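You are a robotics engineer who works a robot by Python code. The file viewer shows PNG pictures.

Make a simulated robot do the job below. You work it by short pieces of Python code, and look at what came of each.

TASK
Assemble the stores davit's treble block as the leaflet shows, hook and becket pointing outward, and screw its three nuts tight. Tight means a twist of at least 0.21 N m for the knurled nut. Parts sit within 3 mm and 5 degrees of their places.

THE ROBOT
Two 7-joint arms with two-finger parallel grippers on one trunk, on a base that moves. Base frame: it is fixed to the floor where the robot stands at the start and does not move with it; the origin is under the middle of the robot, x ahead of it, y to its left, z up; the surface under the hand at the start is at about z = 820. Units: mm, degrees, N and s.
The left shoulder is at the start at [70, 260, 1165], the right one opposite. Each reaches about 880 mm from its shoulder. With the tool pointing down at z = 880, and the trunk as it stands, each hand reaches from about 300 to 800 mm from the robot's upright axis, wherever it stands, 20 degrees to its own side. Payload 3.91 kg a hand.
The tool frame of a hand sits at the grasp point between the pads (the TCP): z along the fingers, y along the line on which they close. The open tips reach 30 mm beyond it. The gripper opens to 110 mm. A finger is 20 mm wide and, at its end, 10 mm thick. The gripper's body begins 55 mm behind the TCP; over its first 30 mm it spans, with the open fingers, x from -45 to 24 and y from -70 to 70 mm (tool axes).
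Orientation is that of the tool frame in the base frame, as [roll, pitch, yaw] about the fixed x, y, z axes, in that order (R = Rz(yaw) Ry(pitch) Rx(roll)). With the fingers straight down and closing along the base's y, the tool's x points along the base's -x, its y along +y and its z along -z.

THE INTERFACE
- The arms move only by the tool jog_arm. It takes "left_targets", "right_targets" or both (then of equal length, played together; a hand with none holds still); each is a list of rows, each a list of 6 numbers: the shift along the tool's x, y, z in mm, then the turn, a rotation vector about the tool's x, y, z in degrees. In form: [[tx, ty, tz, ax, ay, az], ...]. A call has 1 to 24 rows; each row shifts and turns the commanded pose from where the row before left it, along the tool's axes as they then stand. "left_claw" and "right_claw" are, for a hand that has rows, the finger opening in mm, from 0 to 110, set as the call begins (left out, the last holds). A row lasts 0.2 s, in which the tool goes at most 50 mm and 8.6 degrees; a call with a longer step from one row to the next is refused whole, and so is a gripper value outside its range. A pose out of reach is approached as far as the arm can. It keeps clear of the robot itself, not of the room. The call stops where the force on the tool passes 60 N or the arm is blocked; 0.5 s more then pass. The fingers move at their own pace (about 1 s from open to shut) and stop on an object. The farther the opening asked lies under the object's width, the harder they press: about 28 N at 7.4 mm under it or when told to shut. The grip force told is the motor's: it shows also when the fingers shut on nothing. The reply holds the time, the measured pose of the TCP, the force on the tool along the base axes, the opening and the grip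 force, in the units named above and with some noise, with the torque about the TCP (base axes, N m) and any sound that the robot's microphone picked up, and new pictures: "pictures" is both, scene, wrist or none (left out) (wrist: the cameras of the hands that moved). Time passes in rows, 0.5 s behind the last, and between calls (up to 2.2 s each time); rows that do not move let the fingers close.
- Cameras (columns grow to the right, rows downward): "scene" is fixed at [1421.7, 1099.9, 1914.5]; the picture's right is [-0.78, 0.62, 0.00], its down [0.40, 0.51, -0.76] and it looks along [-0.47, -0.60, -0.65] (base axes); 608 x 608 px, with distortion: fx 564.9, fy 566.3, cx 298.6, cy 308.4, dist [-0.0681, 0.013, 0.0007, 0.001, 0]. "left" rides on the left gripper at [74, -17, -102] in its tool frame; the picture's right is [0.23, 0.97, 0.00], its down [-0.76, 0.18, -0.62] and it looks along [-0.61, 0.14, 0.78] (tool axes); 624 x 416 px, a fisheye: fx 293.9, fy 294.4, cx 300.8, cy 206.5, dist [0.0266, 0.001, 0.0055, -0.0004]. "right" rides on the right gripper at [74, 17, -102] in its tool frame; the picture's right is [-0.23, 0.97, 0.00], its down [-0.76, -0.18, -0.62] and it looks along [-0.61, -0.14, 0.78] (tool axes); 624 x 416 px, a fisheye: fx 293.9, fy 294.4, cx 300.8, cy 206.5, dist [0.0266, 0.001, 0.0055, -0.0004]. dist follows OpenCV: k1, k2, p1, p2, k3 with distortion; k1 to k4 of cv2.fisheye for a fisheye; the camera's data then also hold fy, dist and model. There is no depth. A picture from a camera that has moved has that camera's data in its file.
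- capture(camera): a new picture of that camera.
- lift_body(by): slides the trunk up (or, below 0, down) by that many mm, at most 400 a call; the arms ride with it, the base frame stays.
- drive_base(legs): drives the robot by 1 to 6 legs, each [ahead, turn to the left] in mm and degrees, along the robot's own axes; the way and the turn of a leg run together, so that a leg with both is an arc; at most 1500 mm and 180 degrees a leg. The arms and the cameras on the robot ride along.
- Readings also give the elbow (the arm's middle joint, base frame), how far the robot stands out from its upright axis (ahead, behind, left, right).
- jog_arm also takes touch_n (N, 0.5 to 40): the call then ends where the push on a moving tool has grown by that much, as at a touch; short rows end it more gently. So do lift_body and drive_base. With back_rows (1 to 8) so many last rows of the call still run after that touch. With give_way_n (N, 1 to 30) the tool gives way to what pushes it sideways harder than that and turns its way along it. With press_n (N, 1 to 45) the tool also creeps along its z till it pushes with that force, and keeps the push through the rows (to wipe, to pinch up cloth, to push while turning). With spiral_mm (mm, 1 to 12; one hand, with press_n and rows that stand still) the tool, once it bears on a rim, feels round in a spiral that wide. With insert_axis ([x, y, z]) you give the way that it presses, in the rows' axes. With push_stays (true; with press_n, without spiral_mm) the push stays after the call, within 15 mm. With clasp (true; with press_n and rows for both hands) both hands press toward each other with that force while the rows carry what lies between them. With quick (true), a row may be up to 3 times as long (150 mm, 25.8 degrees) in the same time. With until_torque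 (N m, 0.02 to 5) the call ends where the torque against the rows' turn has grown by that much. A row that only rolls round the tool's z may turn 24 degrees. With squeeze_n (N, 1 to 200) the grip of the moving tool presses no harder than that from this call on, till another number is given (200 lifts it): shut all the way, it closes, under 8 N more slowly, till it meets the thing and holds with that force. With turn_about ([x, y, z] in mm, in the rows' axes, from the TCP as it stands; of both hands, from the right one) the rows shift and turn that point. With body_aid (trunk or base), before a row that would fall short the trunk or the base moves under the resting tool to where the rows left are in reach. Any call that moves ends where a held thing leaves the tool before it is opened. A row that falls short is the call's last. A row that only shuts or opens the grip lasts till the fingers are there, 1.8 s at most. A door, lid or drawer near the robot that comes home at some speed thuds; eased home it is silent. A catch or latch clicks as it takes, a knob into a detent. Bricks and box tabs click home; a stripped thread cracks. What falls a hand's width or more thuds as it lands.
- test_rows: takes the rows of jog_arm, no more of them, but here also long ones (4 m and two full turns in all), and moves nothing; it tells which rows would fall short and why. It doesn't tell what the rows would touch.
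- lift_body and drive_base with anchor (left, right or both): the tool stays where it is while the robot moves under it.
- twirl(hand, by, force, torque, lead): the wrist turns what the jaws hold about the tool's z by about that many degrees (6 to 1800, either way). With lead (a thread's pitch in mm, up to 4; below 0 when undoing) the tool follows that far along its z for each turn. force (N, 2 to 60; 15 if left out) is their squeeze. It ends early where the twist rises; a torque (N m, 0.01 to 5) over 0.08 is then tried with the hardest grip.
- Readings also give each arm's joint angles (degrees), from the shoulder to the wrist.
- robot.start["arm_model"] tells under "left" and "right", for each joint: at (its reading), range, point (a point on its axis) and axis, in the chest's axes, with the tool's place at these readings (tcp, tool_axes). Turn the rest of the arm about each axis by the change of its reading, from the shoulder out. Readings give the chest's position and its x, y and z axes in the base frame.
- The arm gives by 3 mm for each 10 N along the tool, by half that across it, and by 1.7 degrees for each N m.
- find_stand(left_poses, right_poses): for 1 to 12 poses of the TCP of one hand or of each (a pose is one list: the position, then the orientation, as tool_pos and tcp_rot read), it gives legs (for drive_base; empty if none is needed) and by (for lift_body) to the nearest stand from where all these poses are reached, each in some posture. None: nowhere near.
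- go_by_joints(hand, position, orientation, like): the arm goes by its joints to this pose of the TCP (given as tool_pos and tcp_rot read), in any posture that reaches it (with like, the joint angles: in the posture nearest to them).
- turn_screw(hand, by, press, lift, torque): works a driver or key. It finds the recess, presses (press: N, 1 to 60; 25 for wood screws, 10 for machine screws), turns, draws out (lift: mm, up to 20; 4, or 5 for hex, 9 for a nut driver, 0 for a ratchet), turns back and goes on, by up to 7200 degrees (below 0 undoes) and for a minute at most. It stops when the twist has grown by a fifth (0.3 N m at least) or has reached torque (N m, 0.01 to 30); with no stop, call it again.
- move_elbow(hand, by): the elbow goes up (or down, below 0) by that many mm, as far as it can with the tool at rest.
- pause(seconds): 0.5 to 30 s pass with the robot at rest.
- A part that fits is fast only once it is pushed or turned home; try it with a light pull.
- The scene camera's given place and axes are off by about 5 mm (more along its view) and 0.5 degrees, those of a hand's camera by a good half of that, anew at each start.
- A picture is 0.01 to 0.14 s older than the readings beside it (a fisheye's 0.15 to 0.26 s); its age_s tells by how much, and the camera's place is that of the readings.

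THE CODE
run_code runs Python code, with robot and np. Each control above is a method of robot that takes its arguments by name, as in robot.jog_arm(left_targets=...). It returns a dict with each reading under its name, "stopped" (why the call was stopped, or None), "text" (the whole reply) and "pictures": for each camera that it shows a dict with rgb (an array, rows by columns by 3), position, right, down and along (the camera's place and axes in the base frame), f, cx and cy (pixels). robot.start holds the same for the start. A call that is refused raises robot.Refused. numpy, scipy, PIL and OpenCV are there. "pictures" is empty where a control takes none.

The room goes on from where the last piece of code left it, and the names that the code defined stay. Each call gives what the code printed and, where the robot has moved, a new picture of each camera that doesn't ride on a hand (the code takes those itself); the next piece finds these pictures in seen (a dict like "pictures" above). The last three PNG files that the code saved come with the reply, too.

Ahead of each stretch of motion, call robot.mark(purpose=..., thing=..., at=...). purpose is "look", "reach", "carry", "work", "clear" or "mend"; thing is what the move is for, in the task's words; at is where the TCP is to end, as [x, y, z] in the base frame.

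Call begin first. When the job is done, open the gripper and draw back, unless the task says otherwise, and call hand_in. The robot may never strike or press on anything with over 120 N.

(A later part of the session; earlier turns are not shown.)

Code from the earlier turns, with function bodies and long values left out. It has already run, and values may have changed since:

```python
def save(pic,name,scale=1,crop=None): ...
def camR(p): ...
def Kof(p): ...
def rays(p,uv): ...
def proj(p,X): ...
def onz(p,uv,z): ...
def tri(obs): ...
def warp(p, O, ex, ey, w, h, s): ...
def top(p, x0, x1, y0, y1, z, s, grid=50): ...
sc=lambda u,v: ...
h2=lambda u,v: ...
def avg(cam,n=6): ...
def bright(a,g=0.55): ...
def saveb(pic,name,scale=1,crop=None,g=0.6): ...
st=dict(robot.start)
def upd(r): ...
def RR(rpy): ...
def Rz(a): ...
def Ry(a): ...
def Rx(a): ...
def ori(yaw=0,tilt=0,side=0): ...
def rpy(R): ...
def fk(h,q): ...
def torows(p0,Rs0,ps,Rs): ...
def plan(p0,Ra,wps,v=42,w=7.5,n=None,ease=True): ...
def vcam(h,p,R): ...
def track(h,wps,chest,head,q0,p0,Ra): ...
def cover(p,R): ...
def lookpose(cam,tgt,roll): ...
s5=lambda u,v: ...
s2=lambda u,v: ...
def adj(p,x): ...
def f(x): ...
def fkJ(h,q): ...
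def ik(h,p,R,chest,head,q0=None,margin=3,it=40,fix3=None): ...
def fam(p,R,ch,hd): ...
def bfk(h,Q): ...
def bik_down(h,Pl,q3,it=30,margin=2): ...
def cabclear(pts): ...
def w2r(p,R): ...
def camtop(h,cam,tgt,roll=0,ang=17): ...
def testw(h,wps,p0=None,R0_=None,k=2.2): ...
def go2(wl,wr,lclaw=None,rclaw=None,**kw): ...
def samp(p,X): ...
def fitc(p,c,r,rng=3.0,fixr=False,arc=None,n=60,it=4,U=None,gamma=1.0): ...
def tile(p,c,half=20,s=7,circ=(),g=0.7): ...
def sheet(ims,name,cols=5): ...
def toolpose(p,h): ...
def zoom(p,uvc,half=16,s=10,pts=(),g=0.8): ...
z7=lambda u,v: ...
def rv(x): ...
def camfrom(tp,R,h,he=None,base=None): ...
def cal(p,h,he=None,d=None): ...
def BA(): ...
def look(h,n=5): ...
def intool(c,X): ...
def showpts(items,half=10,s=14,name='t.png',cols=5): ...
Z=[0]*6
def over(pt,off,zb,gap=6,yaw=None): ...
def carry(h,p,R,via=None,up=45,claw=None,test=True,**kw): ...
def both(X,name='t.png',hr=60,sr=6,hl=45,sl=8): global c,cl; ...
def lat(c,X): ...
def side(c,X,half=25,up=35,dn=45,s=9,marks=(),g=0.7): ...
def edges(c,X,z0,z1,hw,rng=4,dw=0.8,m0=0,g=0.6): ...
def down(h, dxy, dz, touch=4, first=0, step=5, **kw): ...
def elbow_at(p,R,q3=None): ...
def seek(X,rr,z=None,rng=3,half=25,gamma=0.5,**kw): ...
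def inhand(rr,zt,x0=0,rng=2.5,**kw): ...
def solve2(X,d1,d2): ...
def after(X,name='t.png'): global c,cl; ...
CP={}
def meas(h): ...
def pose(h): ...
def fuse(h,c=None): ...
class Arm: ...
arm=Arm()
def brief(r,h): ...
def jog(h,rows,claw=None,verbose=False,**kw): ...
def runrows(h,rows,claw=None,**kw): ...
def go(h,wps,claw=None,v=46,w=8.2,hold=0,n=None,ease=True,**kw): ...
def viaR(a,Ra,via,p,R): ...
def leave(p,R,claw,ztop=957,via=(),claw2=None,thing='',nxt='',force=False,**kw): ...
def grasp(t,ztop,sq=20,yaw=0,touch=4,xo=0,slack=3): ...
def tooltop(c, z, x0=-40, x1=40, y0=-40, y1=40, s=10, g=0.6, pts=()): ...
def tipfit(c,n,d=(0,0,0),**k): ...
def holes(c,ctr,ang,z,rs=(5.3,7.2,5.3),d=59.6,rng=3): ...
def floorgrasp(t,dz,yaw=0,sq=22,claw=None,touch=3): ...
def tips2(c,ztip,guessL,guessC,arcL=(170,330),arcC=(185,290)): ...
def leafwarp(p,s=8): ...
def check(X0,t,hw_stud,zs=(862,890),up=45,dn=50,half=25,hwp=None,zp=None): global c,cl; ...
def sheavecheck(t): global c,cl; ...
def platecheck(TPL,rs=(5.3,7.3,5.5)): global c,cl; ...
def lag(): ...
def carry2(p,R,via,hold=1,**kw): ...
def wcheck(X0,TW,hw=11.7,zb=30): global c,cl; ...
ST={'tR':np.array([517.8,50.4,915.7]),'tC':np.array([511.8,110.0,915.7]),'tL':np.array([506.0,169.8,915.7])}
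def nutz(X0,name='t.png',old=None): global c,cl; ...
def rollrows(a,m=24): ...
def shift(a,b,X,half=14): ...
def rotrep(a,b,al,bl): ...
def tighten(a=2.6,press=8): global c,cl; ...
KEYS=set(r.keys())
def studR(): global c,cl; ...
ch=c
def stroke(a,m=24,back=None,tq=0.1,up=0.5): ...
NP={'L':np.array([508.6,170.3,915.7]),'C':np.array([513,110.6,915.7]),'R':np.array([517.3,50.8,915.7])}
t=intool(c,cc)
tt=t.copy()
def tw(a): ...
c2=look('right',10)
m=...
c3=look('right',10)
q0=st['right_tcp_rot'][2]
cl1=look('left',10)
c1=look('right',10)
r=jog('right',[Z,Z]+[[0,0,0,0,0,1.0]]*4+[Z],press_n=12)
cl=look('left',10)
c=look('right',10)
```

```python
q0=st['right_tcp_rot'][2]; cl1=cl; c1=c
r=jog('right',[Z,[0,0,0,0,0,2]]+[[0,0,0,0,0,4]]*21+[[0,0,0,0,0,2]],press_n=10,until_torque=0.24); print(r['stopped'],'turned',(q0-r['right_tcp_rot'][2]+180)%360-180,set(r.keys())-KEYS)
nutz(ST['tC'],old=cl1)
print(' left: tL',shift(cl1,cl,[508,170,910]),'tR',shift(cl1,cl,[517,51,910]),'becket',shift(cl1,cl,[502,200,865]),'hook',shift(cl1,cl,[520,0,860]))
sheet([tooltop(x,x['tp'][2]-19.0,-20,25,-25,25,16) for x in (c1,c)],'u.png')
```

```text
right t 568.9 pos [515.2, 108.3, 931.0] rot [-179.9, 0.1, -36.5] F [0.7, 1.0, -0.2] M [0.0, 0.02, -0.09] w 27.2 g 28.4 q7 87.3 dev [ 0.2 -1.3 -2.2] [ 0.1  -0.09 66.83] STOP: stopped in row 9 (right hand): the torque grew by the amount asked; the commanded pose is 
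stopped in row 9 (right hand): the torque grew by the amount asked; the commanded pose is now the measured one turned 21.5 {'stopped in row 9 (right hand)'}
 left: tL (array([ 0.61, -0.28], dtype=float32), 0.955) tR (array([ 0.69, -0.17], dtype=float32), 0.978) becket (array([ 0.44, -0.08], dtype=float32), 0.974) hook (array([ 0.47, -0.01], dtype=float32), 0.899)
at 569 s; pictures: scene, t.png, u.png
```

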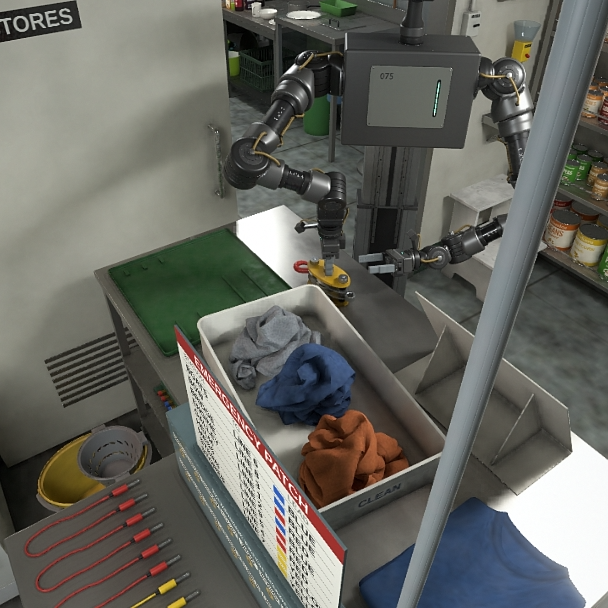

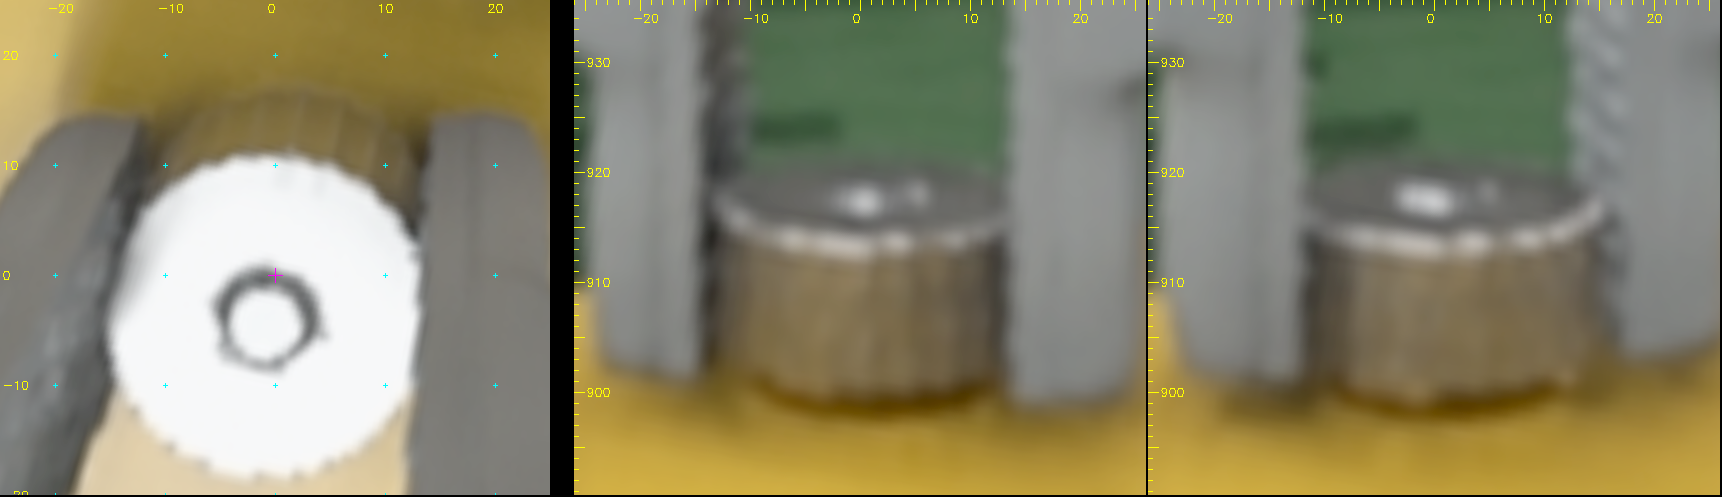

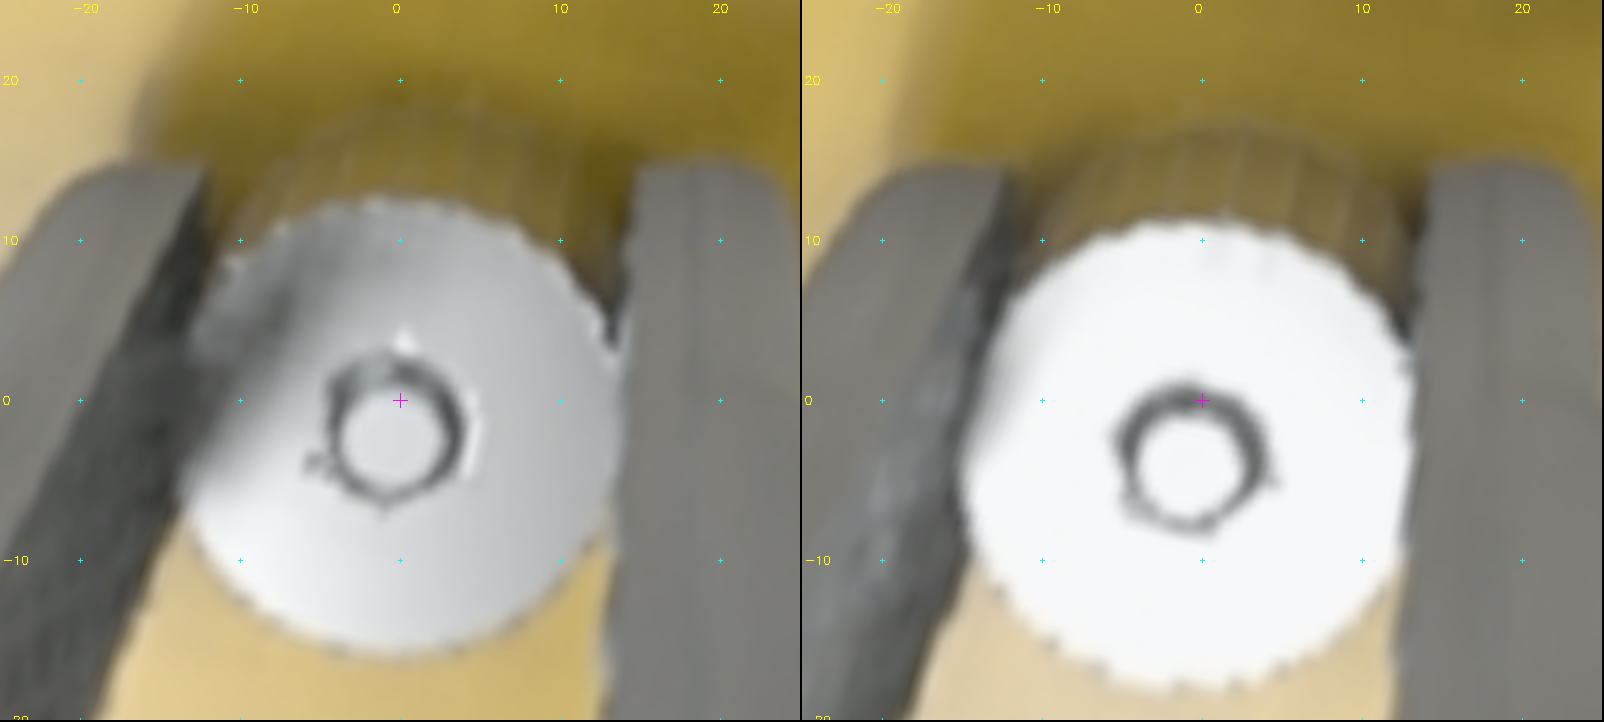

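```python
r=tighten(1.9,press=9); print(set(r.keys())-KEYS)
nutz(ST['tC'])
```

```text
right t 570.5 pos [515.1, 108.3, 930.9] rot [-180.0, 0.2, -37.1] F [1.1, -1.6, 8.2] M [0.02, 0.03, 0.52] w 27.2 g 28.2 q7 87.6 dev [ 0.1 -0.   0.2] [-0.06  0.07  1.28] STOP: None
turned 0.5999999999999943 Mz 0.52 []
 left: tC (array([-0.58,  0.1 ], dtype=float32), 0.985) tR (array([-0.34,  0.06], dtype=float32), 0.956) becket (array([-0.23, -0.04], dtype=float32), 0.986) hook (array([-0.35,  0.01], dtype=float32), 0.953)
set()
at 570 s; pictures: scene, t.png
```

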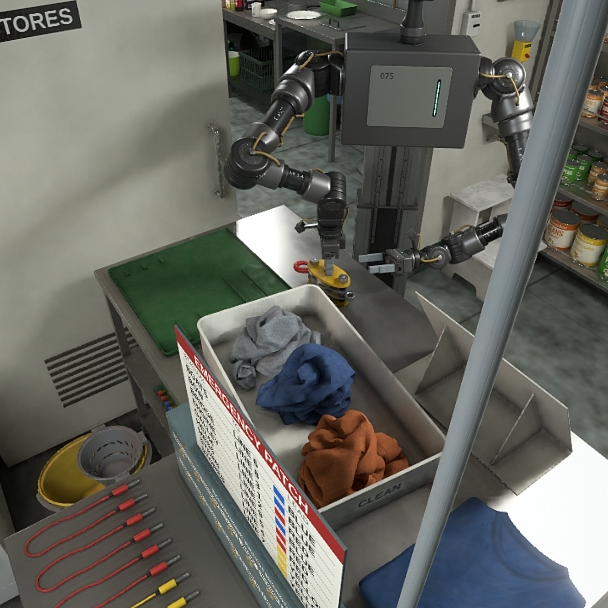

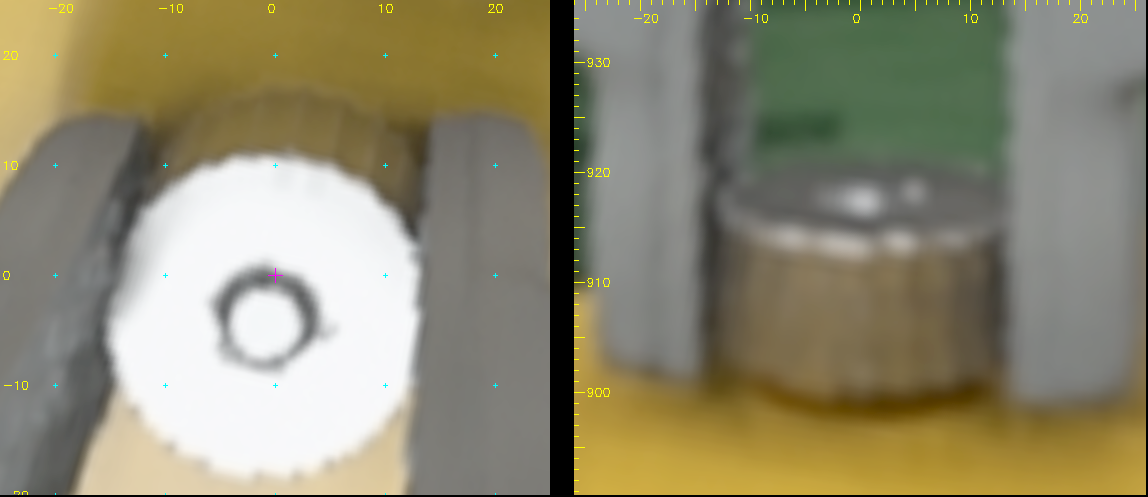

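```python
p0,Ra=pose('right'); a=np.array([p0[0],p0[1],1005.])
robot.mark(purpose='clear',thing='middle knurled nut',at=a.tolist())
rows=[[0,0,-3,0,0,0],[0,0,-3,0,0,0]]+plan(p0+[0,0,6],Ra,[(a,Ra)],v=30)
print(robot.test_rows(right_targets=rows)['text'])
r=arm.jog_arm(right_targets=rows,right_claw=100); brief(r,'right')
c=look('right',12); cl=look('left',12)
save(c,'a.png',2); save(cl,'b.png',2)
```

```text
every row is in reach
right t 572.0 pos [515.0, 109.4, 1002.9] rot [-179.8, 0.3, -38.2] F [0.5, 0.0, -0.2] M [-0.03, 0.01, 0.0] w 100.1 g 0.0 q7 101.0 dev [ 0.3  0.6 -2. ] [ 0.11  0.07 -0.53] STOP: None
at 572 s; pictures: scene, a.png, b.png
```

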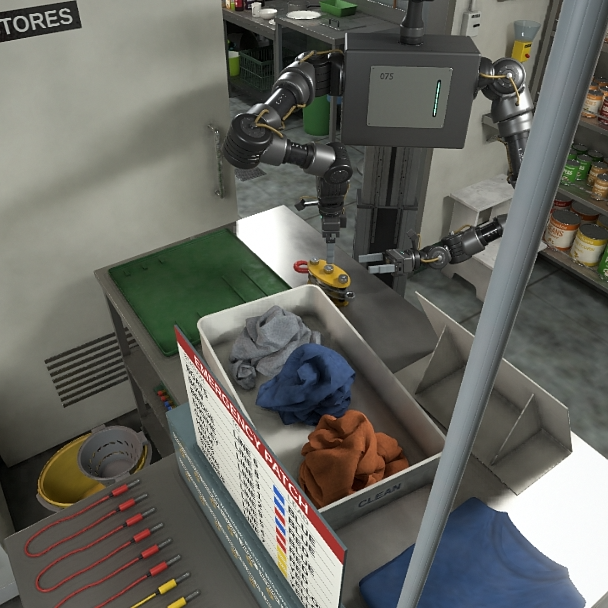

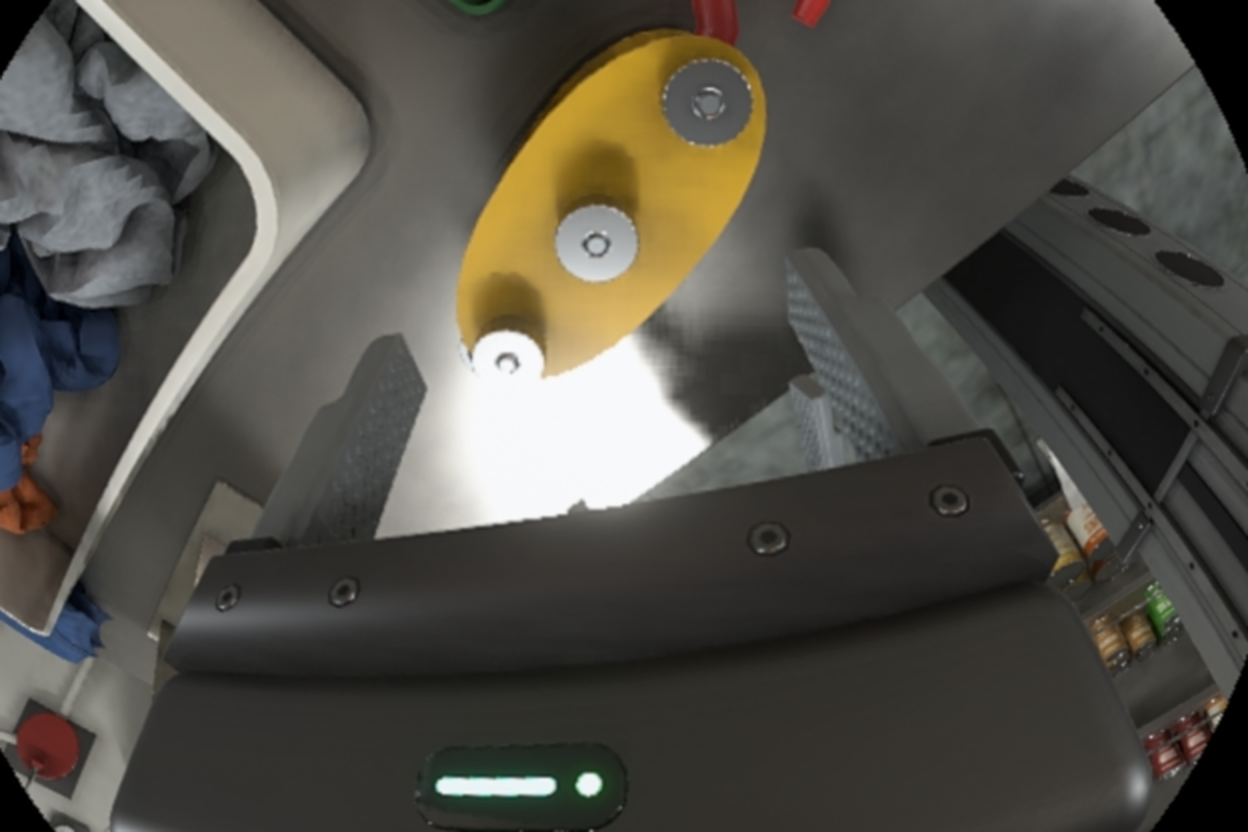

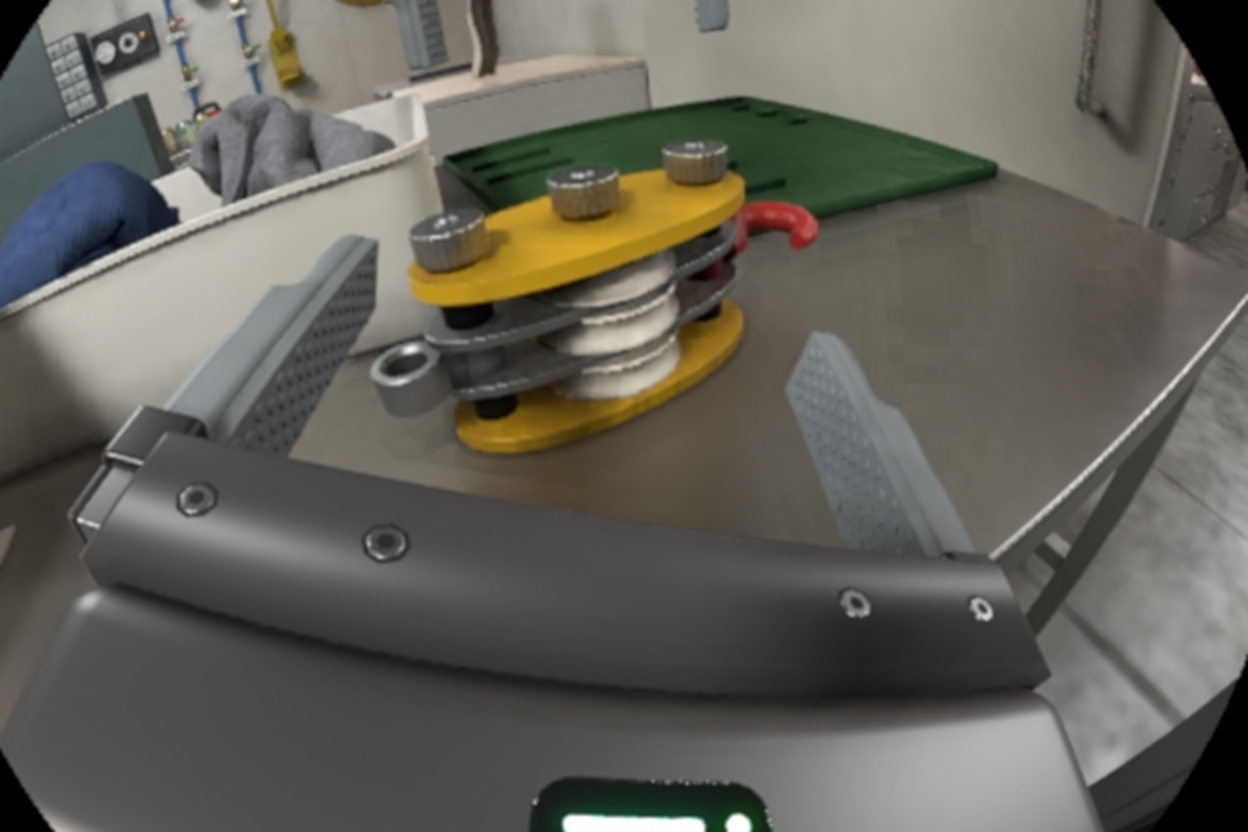

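```python
N={}
for k,z in (('L',914.3),('C',915.3),('R',914.3)):
    N[k],rn,e=fitc(c,[NP[k][0],NP[k][1],z],14.0,rng=2.5,gamma=0.7); print(k,N[k],round(rn,2),round(e,2))
u=(N['L']-N['R'])[:2]; row=np.degrees(np.arctan2(u[1],u[0])); print('row',row,np.linalg.norm(u))
ims=[tile(c,np.array([515,20,860.]),40,7,[((N['R'][0],N['R'][1],860),4)]),tile(ch,np.array([515,20,860.]),40,7,[((517,50.8,860),4)])]
tip=onz(c,np.array([[402.5,10.5]]),860)[0]; v=(tip-N['R'])[:2]; print('hook tip',tip,np.degrees(np.arctan2(v[1],v[0])),'earlier',np.degrees(np.arctan2(-49.6,-19)))
nl,rl,e=fitc(cl,[508.6,170.3,916.6],13.8,rng=4,gamma=0.7,fixr=True); print('left cam nut L',nl,e)
b,rb,e=fitc(cl,[505,200.5,870.3],10.6,rng=3,gamma=0.7); print('left cam becket bore',b,rb,e)
ims+=[tile(cl,np.array([505,195,870.3]),40,7,[(b,rb)])]
sheet(ims,'t.png')
```

```text
L [509.05 170.53 914.3 ] 14.21 0.16
C [512.71 110.54 915.3 ] 14.14 0.15
R [516.48  50.14 914.3 ] 14.32 0.13
row 93.53310521641643 120.6146019675136
hook tip [498.18  -1.89 860.  ] -109.37779959079894 earlier -110.96006341171899
left cam nut L [507.8  167.12 916.6 ] 0.7447000891010622
left cam becket bore [505.53 197.95 870.3 ] 10.325858611267464 0.38934273956572607
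at 572 s; pictures: t.png
```

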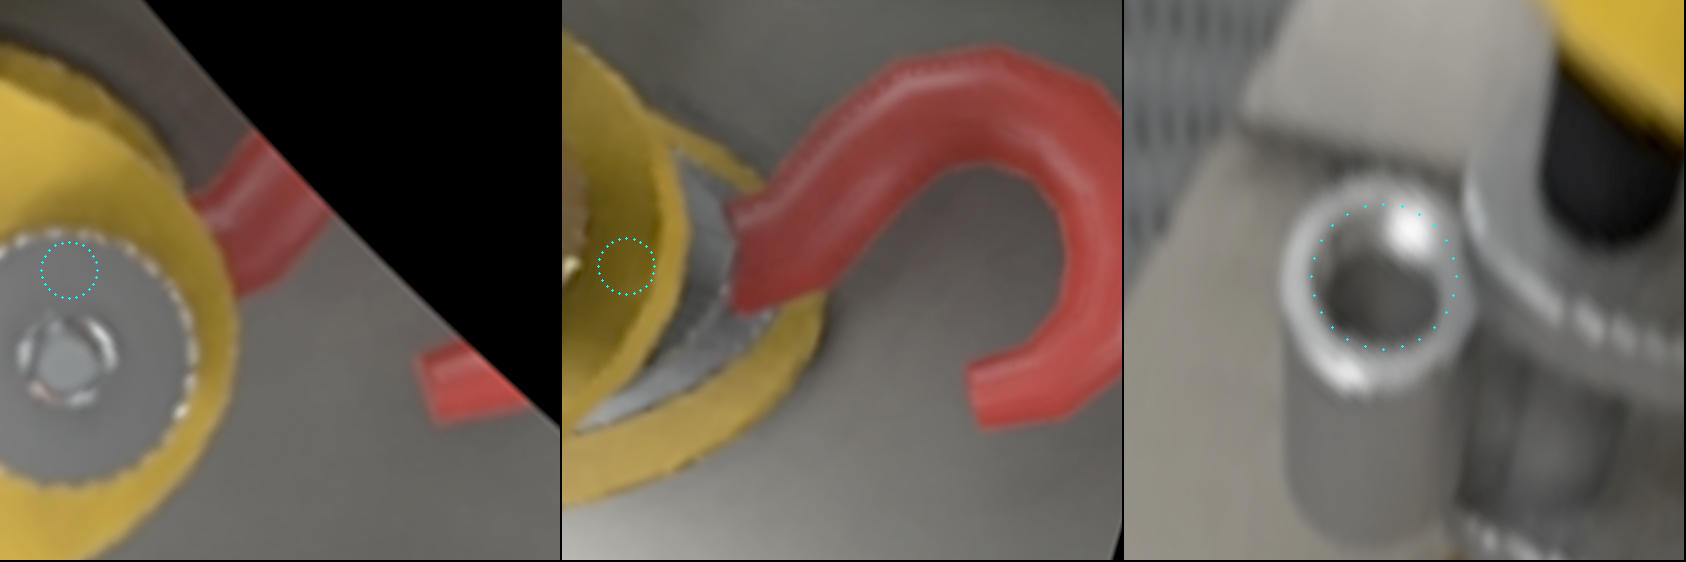

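```python
CP.pop('left',None)
pl,Rl=meas('left'); print(pl,Rl.round(2),st['left_elbow'],st['left_joint angles'])
for d in ([-50,15,0],[-50,15,30],[-45,0,40],[-30,0,60]):
    q0=np.array(st['left_joint angles']); q,e,pts=ik('left',pl+d,Rl,np.array(st['chest position']),st['robot x, y, heading'][2],q0,margin=1,it=80)
    rows=plan(pl,Rl,[(pl+np.array(d,float),Rl)],v=25)
    print(d,q.round(),round(e,1),pts[3].round(),robot.test_rows(left_targets=rows)['text'][:150])
sc=robot.capture(camera='scene')['pictures']['scene']; save(sc,'a.png',2.5,crop=(300,20,608,360))
```

```text
[390.7 172.2 910. ] [[-0.17 -0.46  0.87]
 [-0.3  -0.82 -0.49]
 [ 0.94 -0.35 -0.  ]] [20.0, 428.0, 1070.2] [28.1, 22.9, -108.2, 89.4, 30.1, 16.8, -167.8]
[-50, 15, 0] [  27.   29. -110.   94.   32.   19. -170.] 0.0 [ -18.  443. 1078.] every row is in reach
[-50, 15, 30] [  30.   31. -112.  101.   32.   15. -171.] 0.1 [ -18.  459. 1090.] every row is in reach
[-45, 0, 40] [  32.   29. -117.  103.   36.   11. -171.] 0.0 [   1.  461. 1090.] every row is in reach
[-30, 0, 60] [  34.   29. -116.  106.   35.    8. -171.] 0.0 [   9.  466. 1095.] every row is in reach
at 572 s; pictures: scene, a.png
```

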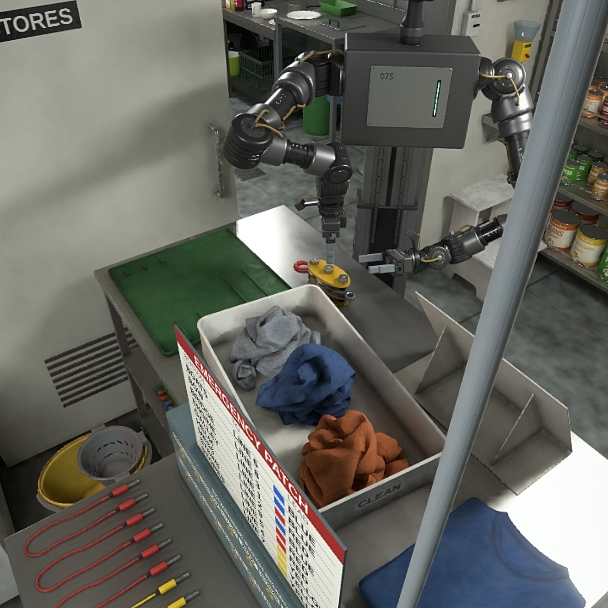

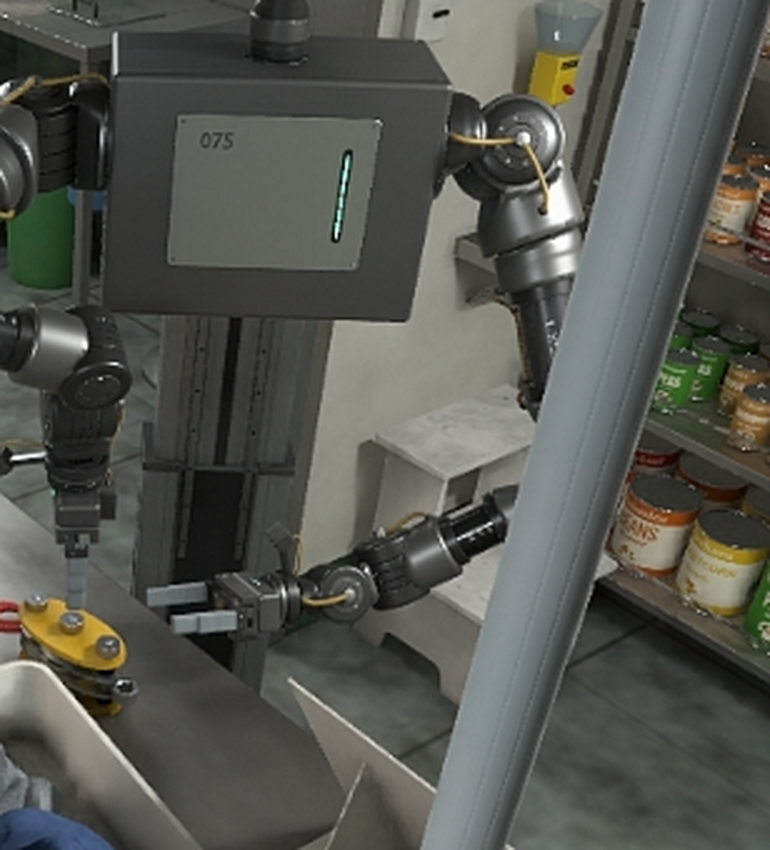

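```python
pr,Rr=pose('right'); a=pr+[0,-20,50]; b=pl+[-50,22,10]
rl_=plan(pl,Rl,[(b,Rl)],n=4); rr_=plan(pr,Rr,[(a,Rr)],n=4)
tx=robot.test_rows(left_targets=rl_,right_targets=rr_)['text']; print(tx)
if 'every row' in tx:
    robot.mark(purpose='clear',thing='treble block',at=a.tolist())
    r=arm.jog_arm(left_targets=rl_,right_targets=rr_,right_claw=110); brief(r,'right'); brief(r,'left')
cl=look('left',8); save(cl,'b.png',2)
```

```text
every row is in reach
right t 573.2 pos [515.3, 89.1, 1052.5] rot [-179.8, 0.2, -38.2] F [0.2, -0.1, 0.1] M [-0.03, 0.02, 0.02] w 110.0 g 0.0 q7 108.9 dev [ 0.2  0.2 -1.9] [ 0.07 -0.02 -0.33] STOP: None
left t 573.2 pos [341.8, 194.6, 919.9] rot [-90.8, -69.8, -118.7] F [-0.3, 0.1, 0.0] M [0.0, 0.01, -0.01] w 110.0 g 0.0 q7 -170.1 dev [ 0.2  0.2 -1.9] [ 0.07 -0.02 -0.33] STOP: None
at 573 s; pictures: scene, b.png
```

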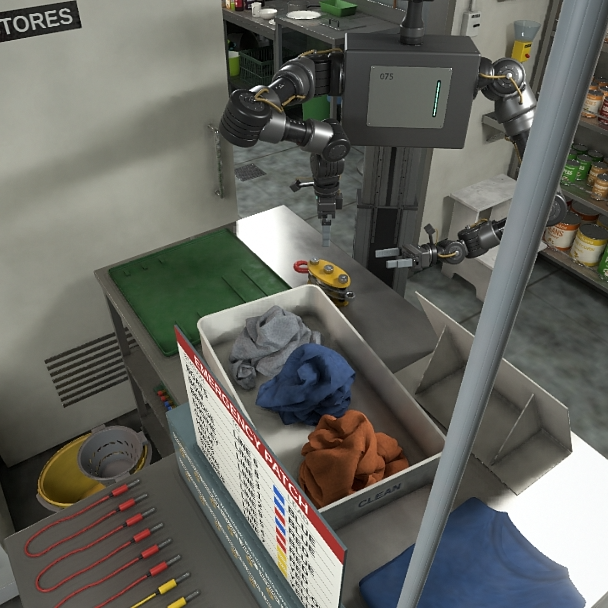

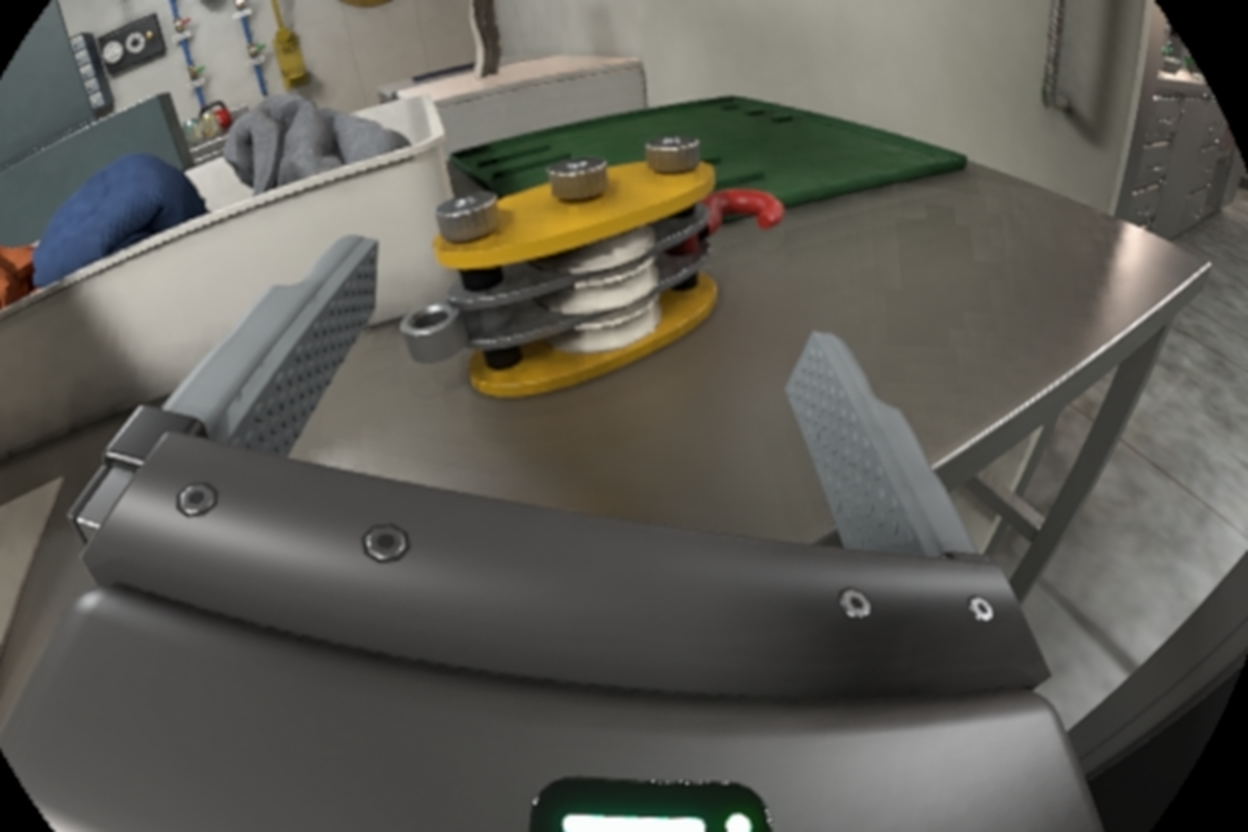

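Request:
hand_in()

```text
Handed in.
```

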